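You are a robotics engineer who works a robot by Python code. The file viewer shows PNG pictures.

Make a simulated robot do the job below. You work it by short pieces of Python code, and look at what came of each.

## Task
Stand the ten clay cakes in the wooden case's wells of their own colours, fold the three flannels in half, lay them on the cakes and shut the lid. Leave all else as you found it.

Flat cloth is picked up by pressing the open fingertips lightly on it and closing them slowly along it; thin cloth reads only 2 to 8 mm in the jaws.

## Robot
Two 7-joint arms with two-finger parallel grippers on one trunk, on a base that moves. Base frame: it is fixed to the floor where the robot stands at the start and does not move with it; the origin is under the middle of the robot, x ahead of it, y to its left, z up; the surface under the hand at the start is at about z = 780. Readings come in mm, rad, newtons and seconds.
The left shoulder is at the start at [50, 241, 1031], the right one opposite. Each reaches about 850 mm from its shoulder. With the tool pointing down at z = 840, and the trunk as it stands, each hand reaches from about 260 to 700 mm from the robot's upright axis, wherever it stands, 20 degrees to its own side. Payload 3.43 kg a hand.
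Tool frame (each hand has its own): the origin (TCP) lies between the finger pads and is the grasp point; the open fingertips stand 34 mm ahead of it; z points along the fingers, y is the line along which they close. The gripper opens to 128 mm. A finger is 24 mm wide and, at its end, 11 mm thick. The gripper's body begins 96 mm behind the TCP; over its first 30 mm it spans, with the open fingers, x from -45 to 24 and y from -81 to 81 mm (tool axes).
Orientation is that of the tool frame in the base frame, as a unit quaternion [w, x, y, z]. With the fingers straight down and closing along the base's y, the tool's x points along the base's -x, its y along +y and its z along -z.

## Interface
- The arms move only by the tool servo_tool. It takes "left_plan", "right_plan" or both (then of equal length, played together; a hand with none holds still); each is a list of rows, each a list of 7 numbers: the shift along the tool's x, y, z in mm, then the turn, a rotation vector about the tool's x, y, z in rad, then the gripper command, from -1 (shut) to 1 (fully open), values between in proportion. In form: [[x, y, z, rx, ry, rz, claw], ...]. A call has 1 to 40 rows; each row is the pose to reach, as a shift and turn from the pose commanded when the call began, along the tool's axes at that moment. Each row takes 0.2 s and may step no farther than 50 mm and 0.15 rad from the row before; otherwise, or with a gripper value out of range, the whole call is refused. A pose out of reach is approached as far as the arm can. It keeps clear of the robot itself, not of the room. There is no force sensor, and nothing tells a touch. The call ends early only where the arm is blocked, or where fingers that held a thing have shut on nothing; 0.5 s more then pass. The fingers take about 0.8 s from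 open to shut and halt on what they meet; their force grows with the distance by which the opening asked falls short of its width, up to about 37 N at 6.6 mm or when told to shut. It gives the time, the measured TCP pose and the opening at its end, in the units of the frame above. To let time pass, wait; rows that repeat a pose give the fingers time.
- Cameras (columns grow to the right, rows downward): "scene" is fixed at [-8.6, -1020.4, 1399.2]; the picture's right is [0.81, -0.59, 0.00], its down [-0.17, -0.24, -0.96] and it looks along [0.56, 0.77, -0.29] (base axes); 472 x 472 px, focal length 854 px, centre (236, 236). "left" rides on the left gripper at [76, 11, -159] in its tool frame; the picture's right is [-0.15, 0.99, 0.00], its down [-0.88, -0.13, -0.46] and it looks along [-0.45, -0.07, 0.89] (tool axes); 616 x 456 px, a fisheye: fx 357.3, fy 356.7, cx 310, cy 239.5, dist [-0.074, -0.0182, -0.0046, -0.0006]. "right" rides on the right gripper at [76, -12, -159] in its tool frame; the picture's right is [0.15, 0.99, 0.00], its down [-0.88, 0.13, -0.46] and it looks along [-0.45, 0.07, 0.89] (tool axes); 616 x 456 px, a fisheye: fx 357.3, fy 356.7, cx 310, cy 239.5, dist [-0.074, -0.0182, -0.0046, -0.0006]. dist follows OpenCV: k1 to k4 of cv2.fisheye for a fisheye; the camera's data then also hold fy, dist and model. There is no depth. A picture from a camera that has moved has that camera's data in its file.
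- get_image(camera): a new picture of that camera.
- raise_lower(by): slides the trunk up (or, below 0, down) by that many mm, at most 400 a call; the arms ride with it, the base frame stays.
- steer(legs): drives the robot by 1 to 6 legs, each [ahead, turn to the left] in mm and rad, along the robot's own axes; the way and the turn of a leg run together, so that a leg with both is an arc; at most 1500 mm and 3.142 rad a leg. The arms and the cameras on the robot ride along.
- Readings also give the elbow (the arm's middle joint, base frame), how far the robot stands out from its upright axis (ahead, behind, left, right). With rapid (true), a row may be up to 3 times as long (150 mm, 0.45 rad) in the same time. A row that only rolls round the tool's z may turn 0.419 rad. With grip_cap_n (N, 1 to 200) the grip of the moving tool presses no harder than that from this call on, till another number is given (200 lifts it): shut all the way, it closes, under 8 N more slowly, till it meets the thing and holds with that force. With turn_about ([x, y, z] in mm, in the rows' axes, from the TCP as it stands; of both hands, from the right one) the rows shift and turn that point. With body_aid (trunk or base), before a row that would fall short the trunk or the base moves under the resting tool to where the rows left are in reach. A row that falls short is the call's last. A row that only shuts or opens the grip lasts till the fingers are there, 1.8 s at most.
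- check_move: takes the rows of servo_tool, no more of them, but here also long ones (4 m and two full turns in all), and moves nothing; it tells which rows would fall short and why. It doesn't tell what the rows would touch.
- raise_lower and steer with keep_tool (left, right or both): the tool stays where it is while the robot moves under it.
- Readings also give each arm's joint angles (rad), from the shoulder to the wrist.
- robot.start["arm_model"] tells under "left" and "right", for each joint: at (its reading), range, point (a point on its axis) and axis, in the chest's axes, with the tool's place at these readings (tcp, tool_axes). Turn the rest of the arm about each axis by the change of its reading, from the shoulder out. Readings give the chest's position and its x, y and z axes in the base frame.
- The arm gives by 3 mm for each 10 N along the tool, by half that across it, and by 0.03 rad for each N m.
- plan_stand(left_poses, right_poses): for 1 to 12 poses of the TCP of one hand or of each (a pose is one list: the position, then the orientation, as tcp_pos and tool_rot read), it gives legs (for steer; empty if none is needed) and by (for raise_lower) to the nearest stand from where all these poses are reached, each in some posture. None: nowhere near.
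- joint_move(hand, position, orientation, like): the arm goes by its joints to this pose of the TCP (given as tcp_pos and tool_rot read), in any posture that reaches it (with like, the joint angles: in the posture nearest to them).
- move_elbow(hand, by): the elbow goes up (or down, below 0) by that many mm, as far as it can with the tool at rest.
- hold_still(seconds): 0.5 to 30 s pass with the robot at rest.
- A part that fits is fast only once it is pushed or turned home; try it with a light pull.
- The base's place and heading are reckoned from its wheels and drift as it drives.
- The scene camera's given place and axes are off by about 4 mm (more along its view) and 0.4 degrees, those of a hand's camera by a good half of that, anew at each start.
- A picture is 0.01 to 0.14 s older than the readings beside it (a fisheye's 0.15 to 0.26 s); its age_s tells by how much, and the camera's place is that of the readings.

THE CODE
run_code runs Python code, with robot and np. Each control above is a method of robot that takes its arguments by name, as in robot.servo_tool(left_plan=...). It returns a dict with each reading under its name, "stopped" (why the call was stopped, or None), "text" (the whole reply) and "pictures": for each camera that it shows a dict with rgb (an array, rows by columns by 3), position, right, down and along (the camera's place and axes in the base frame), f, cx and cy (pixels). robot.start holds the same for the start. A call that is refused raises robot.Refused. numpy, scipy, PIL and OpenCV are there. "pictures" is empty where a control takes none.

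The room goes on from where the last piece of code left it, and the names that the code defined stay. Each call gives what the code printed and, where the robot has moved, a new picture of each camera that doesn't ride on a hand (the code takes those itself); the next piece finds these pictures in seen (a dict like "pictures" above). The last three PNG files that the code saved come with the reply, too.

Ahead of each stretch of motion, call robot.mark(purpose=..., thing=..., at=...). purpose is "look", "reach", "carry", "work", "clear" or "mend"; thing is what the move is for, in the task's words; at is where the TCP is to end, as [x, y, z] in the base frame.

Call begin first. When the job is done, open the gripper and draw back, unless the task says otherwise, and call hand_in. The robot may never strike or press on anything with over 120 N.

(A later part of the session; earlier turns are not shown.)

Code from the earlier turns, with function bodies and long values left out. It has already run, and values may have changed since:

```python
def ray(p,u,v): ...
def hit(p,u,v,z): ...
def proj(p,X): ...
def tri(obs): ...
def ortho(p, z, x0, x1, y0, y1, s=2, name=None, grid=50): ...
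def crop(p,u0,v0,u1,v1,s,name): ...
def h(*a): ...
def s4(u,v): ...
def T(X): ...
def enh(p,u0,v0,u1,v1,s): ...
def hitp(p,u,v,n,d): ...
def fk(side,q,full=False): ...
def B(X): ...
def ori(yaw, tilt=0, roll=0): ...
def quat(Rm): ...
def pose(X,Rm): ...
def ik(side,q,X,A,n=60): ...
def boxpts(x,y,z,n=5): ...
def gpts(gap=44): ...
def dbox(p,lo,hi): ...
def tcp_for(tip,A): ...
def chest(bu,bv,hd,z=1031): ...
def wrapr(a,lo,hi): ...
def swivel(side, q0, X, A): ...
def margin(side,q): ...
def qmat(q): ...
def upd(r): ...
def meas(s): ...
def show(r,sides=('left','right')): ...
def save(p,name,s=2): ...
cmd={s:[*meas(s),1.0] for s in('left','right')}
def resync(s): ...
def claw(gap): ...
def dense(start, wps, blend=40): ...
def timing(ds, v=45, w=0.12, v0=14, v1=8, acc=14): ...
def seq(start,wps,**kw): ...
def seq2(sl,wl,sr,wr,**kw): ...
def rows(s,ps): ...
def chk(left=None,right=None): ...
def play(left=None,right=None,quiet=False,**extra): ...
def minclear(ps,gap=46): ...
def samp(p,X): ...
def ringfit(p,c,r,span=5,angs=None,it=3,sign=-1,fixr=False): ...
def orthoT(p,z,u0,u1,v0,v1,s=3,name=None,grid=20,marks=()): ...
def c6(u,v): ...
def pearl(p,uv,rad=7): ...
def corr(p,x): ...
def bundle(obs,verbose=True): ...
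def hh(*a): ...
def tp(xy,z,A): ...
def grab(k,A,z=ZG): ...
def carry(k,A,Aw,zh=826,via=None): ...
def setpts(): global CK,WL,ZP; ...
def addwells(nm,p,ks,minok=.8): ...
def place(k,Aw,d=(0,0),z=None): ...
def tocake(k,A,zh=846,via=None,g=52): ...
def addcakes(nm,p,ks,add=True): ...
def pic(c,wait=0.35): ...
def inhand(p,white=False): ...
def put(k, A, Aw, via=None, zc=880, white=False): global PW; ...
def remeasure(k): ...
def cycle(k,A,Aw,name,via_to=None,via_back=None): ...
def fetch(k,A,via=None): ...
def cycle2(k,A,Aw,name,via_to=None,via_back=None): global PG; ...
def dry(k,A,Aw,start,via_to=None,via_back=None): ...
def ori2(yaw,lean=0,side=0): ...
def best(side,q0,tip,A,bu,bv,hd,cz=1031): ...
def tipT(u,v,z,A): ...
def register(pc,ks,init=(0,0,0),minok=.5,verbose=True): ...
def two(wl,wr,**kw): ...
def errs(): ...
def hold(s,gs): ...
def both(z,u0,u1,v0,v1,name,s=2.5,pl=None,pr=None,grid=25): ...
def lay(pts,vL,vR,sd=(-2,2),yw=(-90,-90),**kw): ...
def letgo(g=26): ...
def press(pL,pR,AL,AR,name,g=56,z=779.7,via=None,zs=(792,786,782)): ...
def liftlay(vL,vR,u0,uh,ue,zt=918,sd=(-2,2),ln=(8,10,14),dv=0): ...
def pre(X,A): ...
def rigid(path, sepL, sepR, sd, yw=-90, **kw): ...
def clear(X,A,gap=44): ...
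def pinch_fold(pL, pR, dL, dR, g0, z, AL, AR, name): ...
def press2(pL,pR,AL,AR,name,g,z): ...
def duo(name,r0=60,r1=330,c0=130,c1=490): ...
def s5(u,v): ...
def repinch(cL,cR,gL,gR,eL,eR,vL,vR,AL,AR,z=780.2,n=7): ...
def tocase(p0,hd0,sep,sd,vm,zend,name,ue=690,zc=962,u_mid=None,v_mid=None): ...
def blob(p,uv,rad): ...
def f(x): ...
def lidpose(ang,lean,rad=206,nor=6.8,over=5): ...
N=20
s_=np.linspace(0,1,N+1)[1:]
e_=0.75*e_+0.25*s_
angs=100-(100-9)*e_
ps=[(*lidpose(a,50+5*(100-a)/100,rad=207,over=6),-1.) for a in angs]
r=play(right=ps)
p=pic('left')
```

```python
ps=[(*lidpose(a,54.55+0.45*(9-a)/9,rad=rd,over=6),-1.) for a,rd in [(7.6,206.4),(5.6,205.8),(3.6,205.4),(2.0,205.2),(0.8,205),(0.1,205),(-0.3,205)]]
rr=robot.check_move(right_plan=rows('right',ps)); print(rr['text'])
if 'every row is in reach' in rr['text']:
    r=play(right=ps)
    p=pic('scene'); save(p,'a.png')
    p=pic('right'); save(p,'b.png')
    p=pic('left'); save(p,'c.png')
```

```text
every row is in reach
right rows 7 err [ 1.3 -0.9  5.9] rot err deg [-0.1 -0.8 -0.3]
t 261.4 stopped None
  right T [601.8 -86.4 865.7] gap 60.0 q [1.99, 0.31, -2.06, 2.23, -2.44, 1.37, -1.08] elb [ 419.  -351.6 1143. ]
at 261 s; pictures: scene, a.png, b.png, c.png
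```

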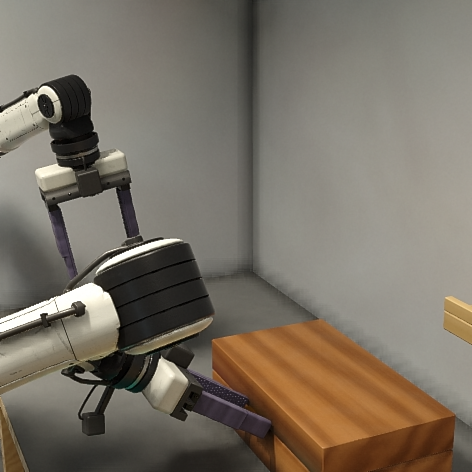

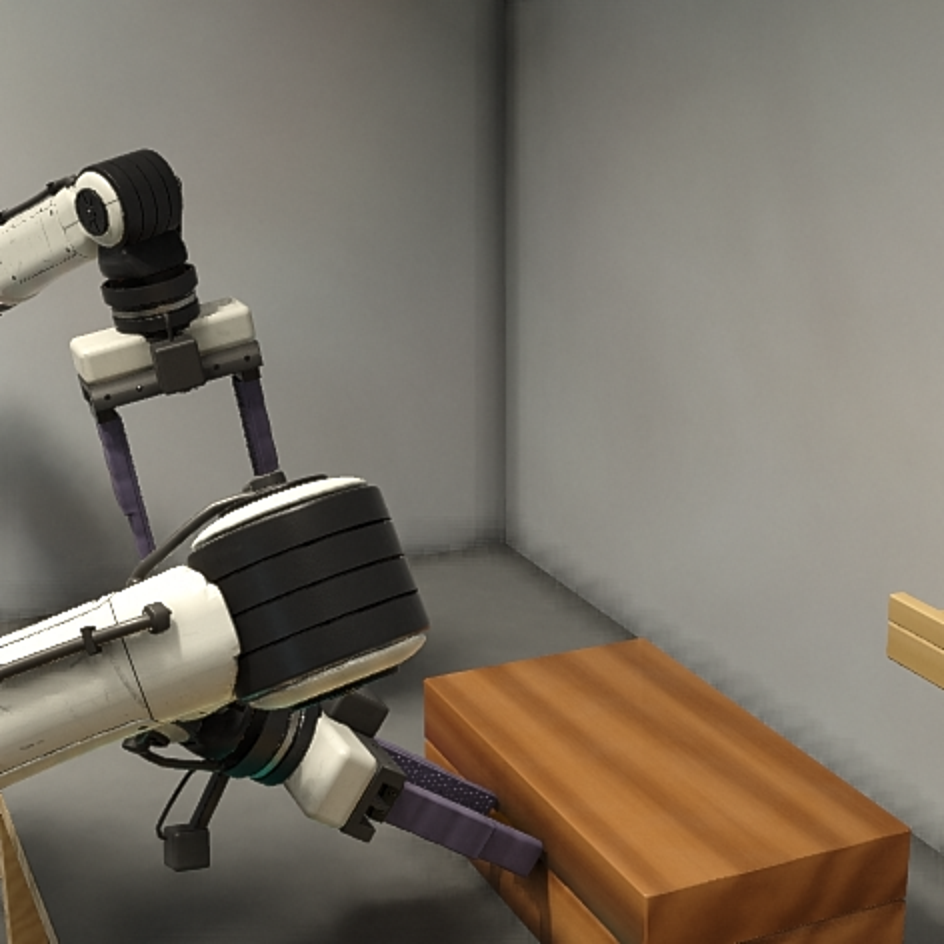

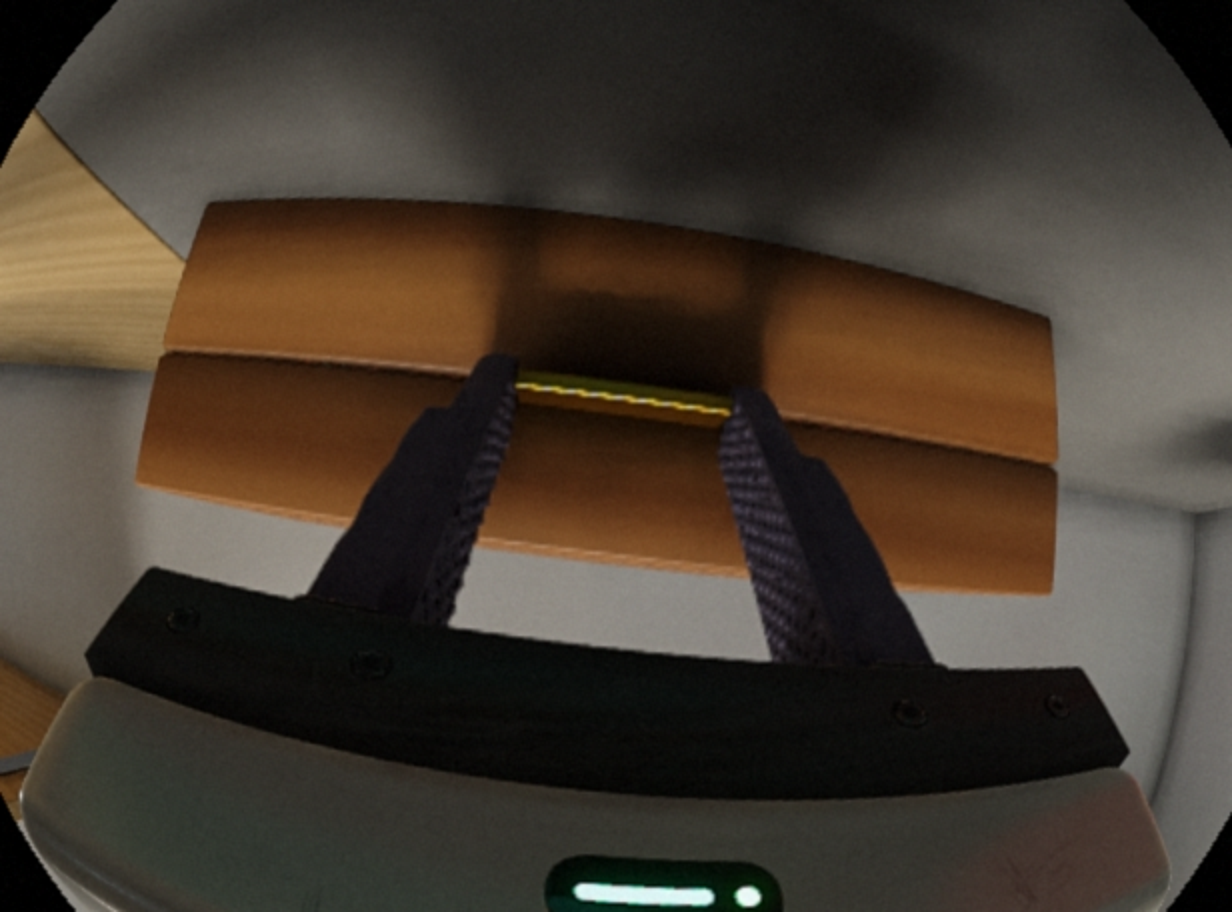

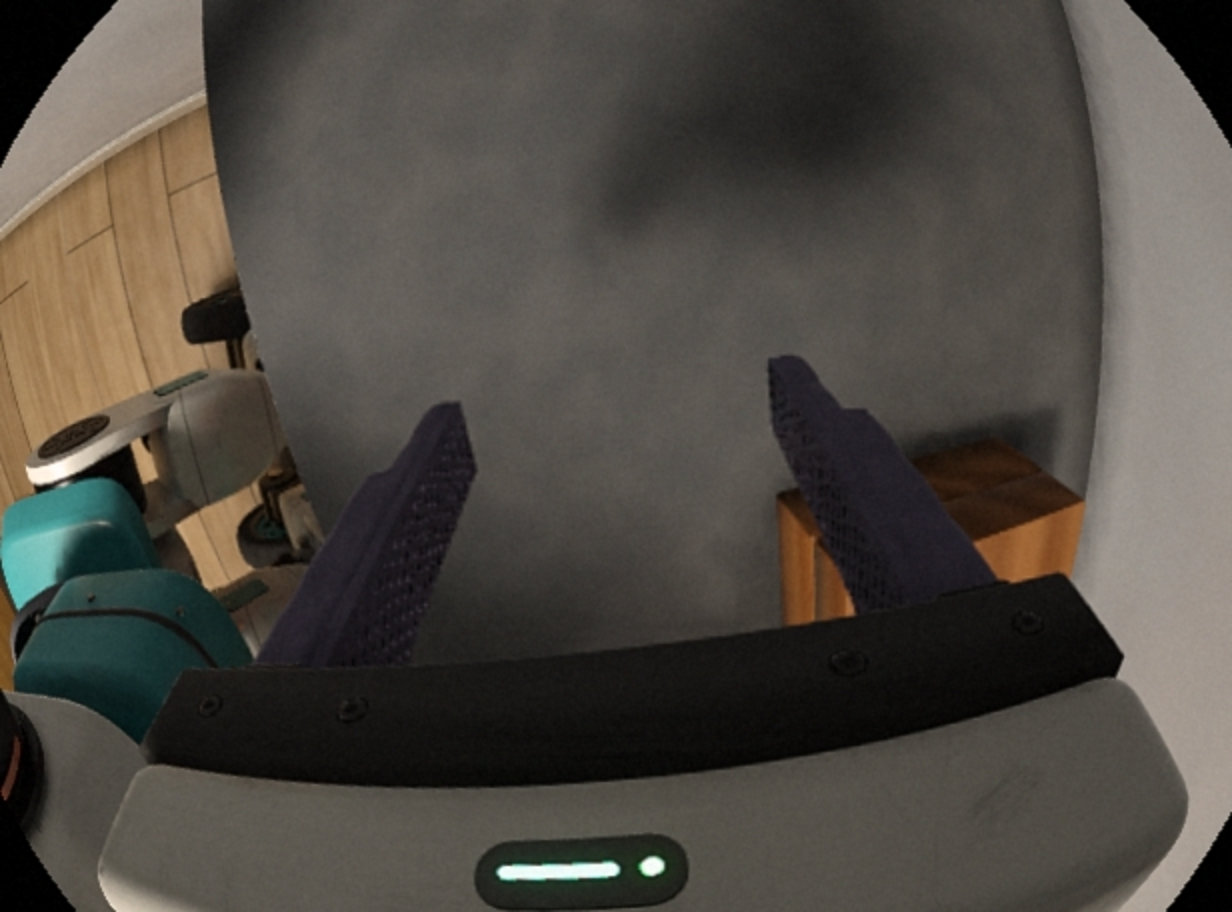

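```python
Xm,Am=meas('right')
X0,A0,_=cmd['right']
Xr=X0+0.85*(Xm-X0)
rel=[(Xr,A0,claw(88))]*2+[(Xr,A0,claw(88))]
st=[Xr,A0,claw(88)]
X1=Xr-35*A0[:,2]+np.array([0,0,8.])
X2=B([545,-125,990]); A2=ori(1,35)
out=seq(st,[(X1,A0,claw(100)),(X2,A2,1.0)])
print(len(out))
for X,A,g in out: print(np.round(T(X),1),round(g,2))
rr=robot.check_move(right_plan=rows('right',rel+out)); print(rr['text'])
```

```text
7
[590.  -86.9 876.9] 0.45
[573.9 -91.5 900.6] 0.59
[ 562.7 -100.7  928.3] 0.72
[ 555.6 -110.5  953.1] 0.83
[ 550.3 -117.7  971.5] 0.92
[ 546.7 -122.7  984.2] 0.97
[ 545. -125.  990.] 1.0
every row is in reach
at 261 s; pictures: scene
```

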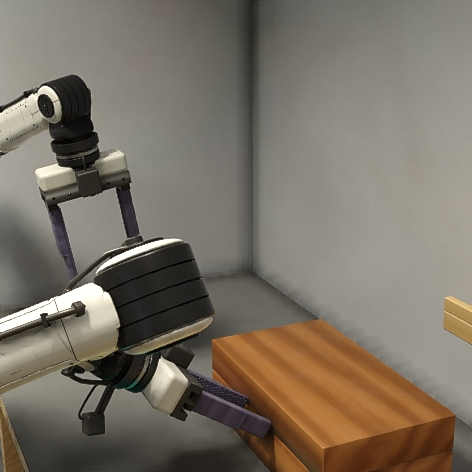

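```python
robot.mark(purpose='clear',thing='lid',at=[float(x) for x in X2])
rel=[(Xr,A0,-1.),(Xr,A0,claw(88))]
r=play(right=rel+out, grip_cap_n=15)
p=pic('scene'); save(p,'a.png')
p=pic('right'); save(p,'b.png'); FR=p
p=pic('left'); save(p,'c.png'); FL=p
```

```text
right rows 9 err [ 0.2 -0.3  0. ] rot err deg [ 0.3 -0.  -0.1]
t 264.1 stopped None
  right T [ 545.2 -125.3  990. ] gap 126.0 q [2.3, 0.58, -1.75, 2.15, -1.55, 1.36, -1.67] elb [ 337.7 -418.8 1206. ]
at 264 s; pictures: scene, a.png, b.png, c.png
```

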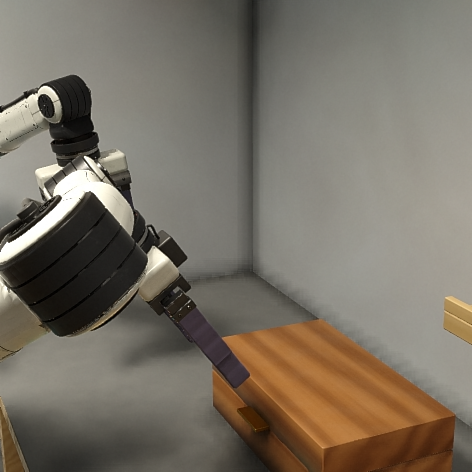

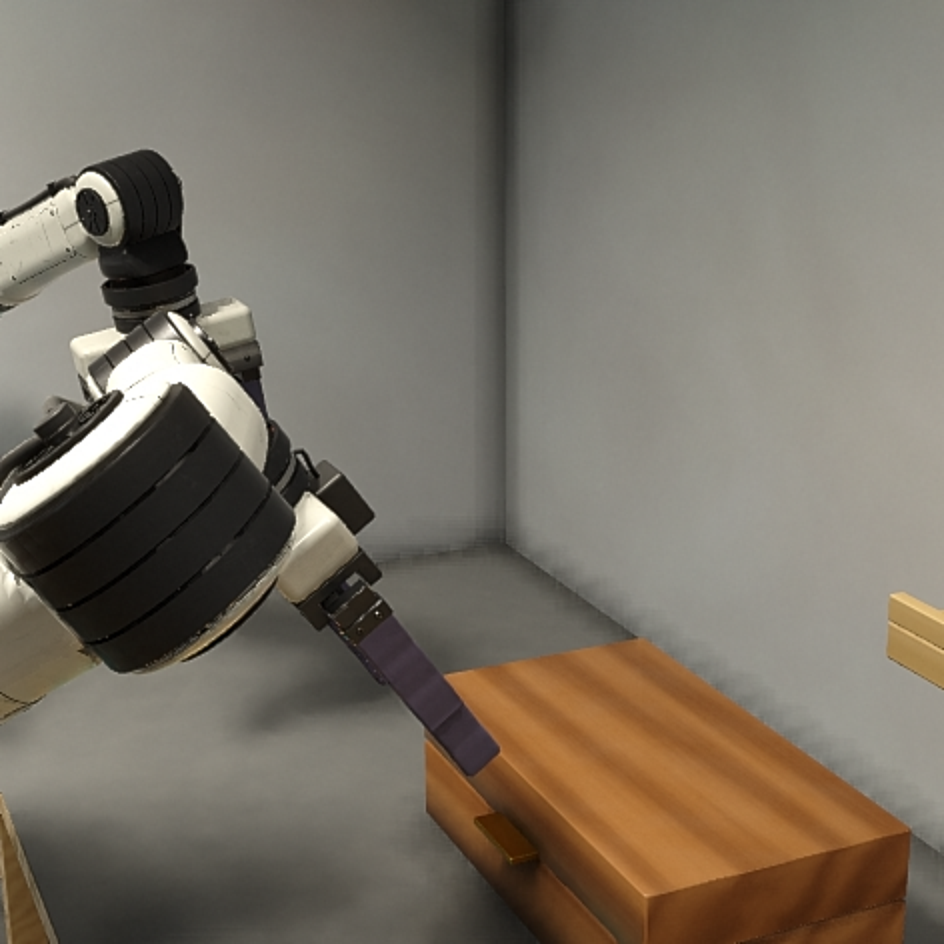

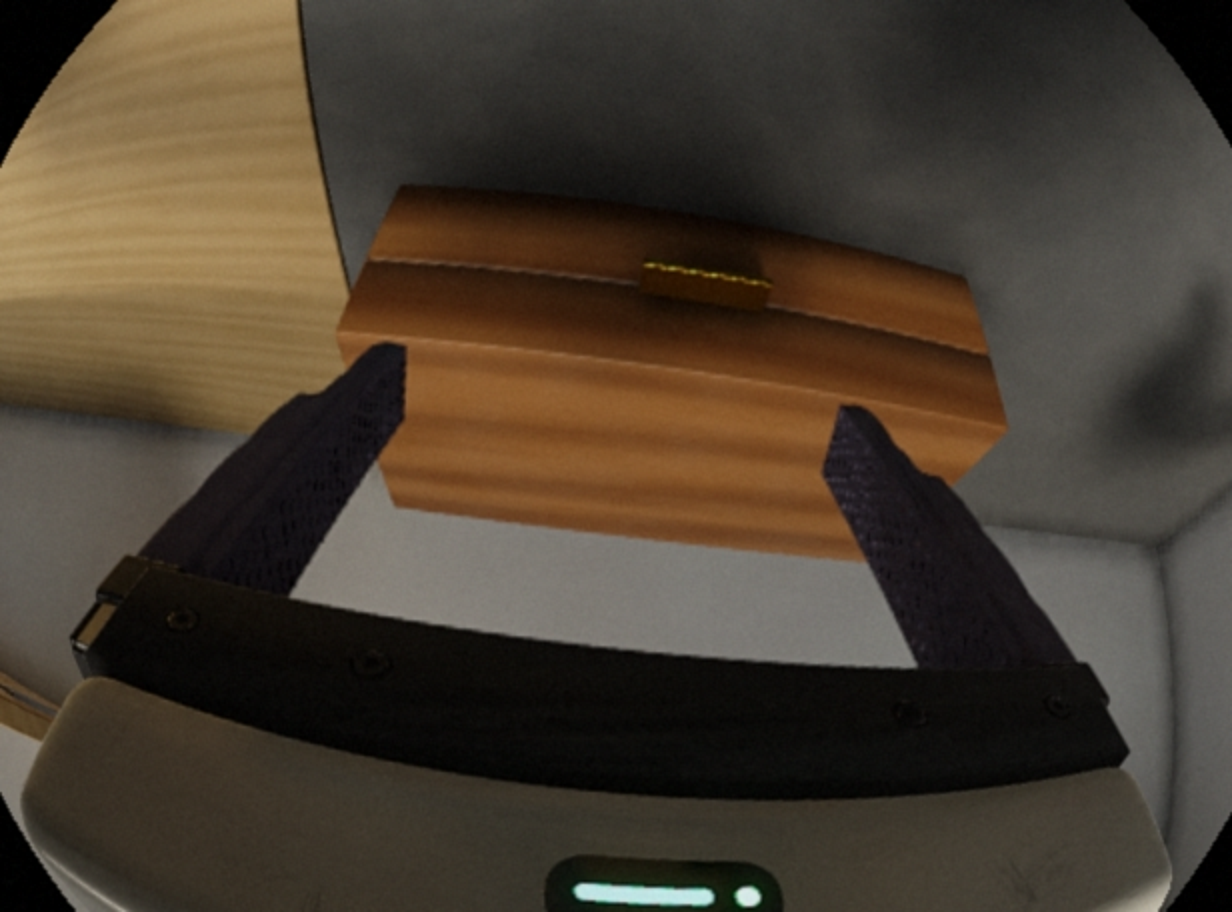

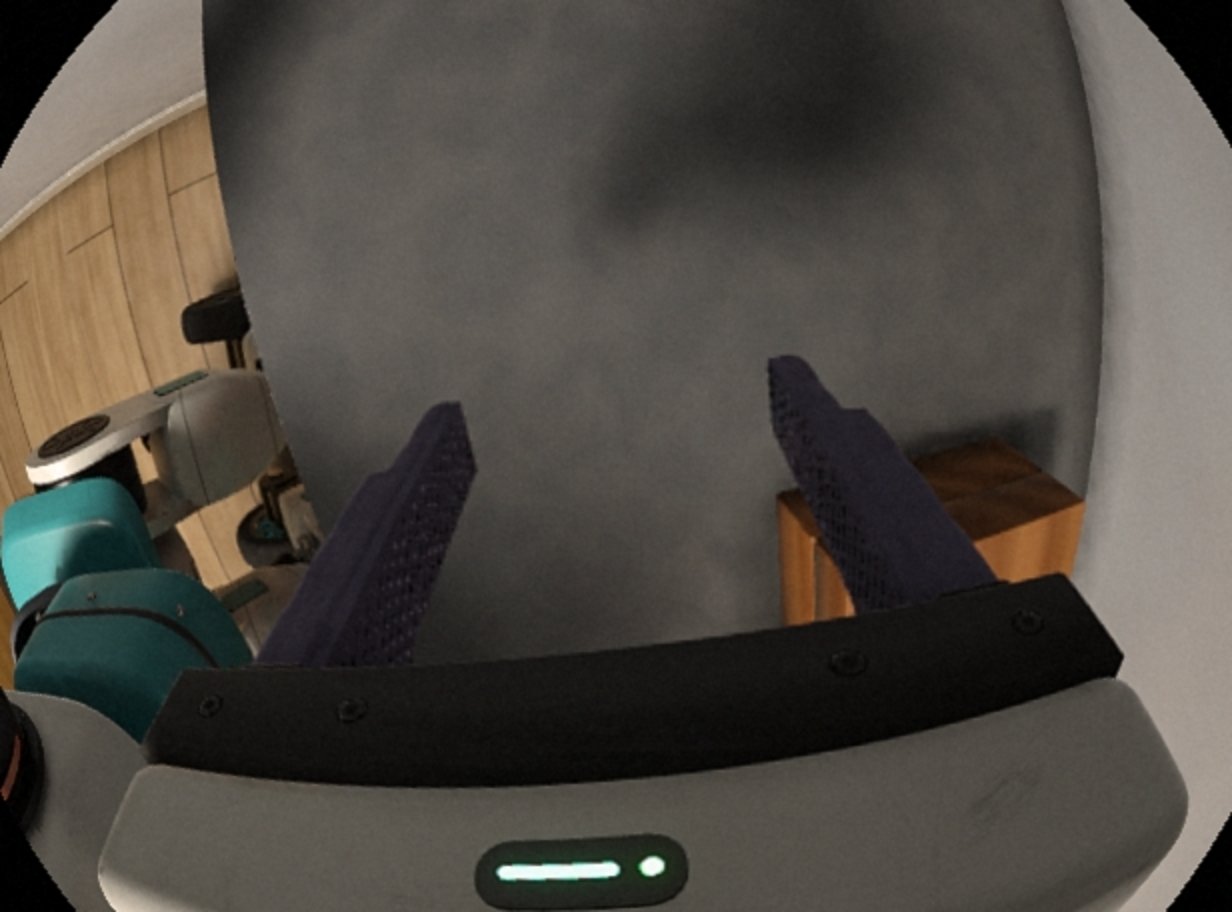

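```python
from PIL import Image
ps0=robot.start['pictures']; print(ps0.keys())
a=ps0['scene']['rgb']; b=pic('scene')['rgb']
Image.fromarray(np.hstack([a,b])).resize((1888,944),Image.LANCZOS).save('a.png')
ca=a[300:472,200:472]; cb=b[300:472,200:472]
Image.fromarray(np.vstack([ca,cb])).resize((272*4,344*4),Image.LANCZOS).save('b.png')
print(T(meas('left')[0]),T(meas('right')[0]))
```

```text
dict_keys(['scene', 'right', 'left'])
[514.8 229.3 998.5] [ 545.2 -125.3  990. ]
at 264 s; pictures: a.png, b.png
```

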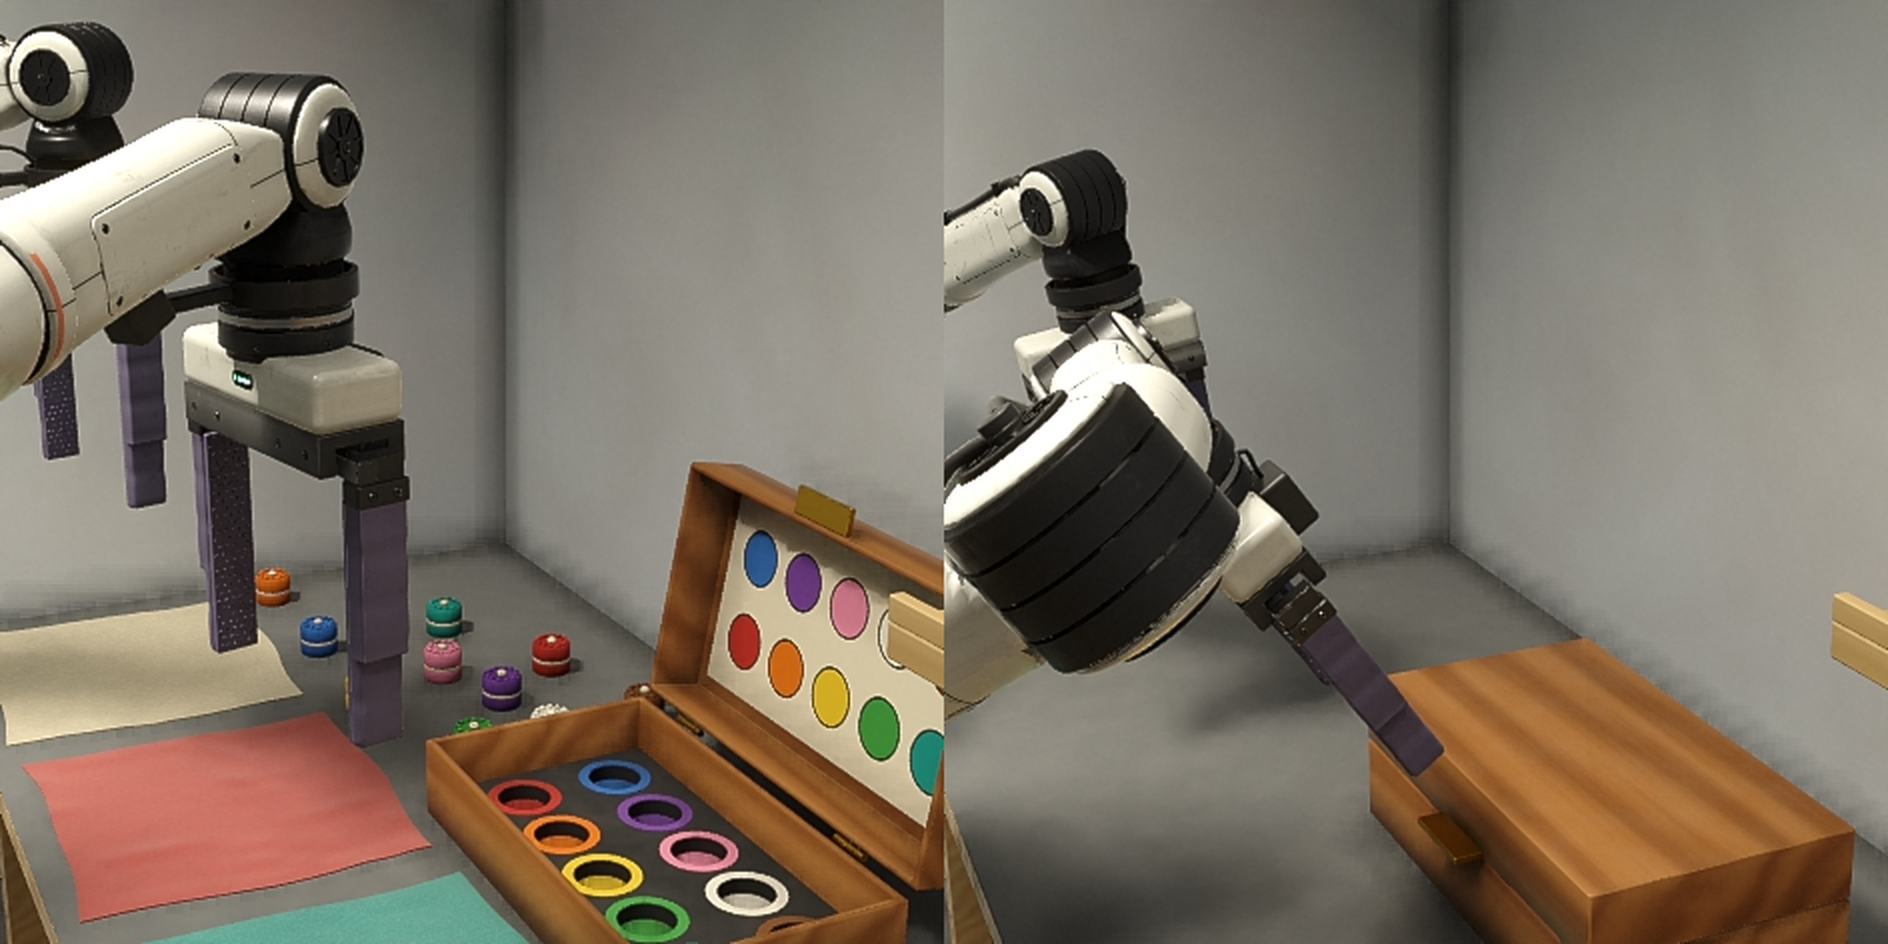

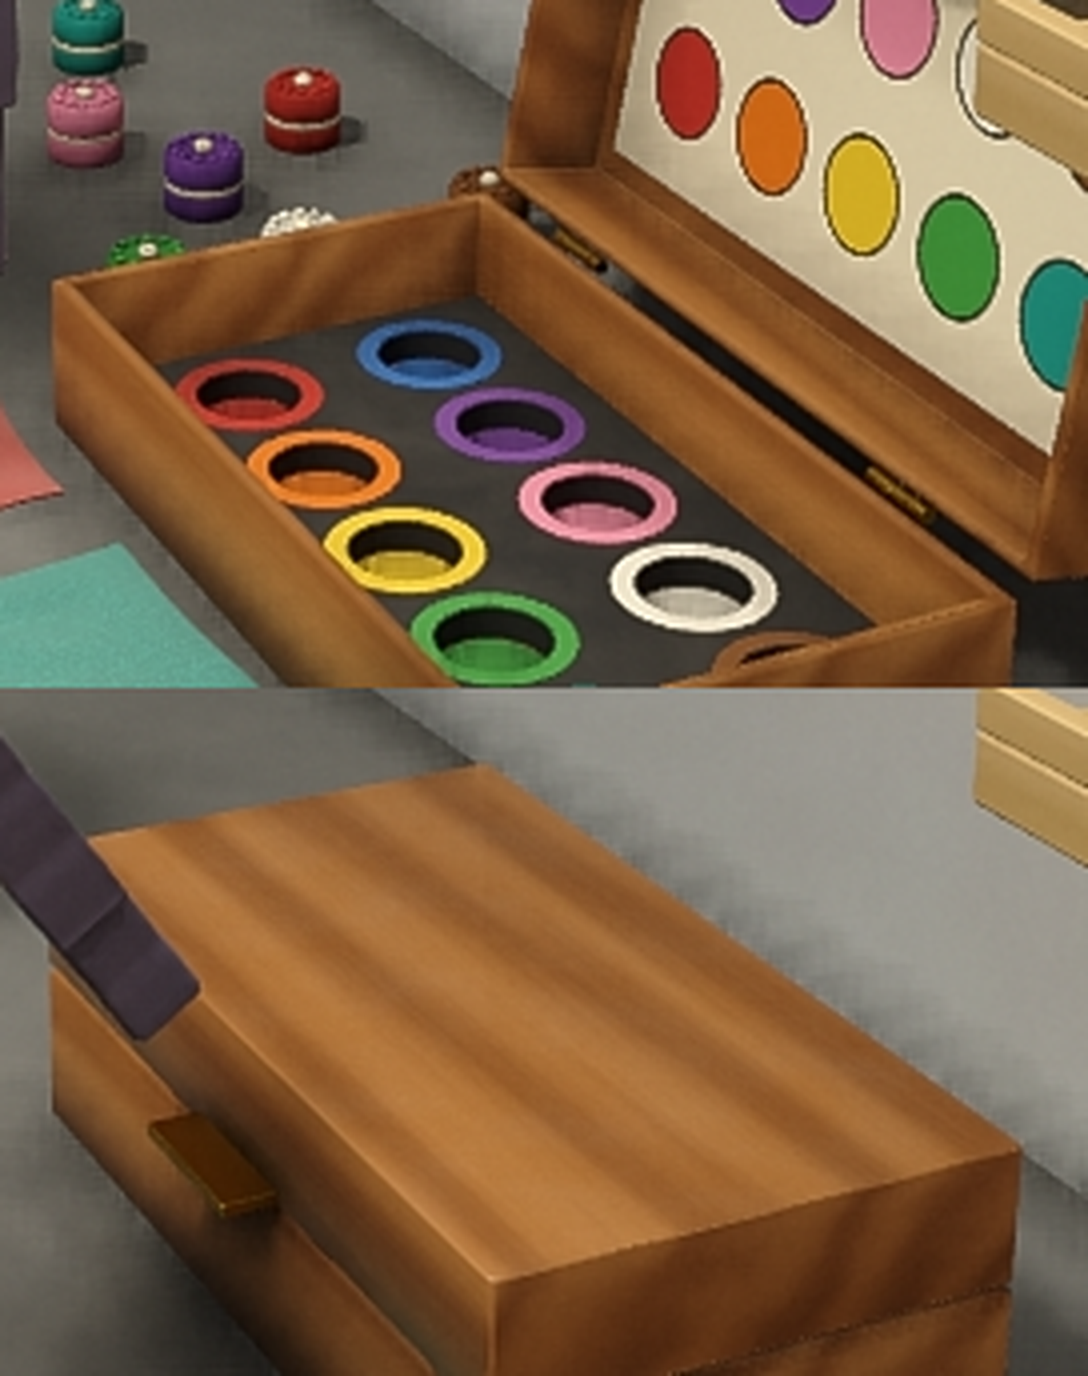

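Request:
hand_in()

```text
Handed in.
```

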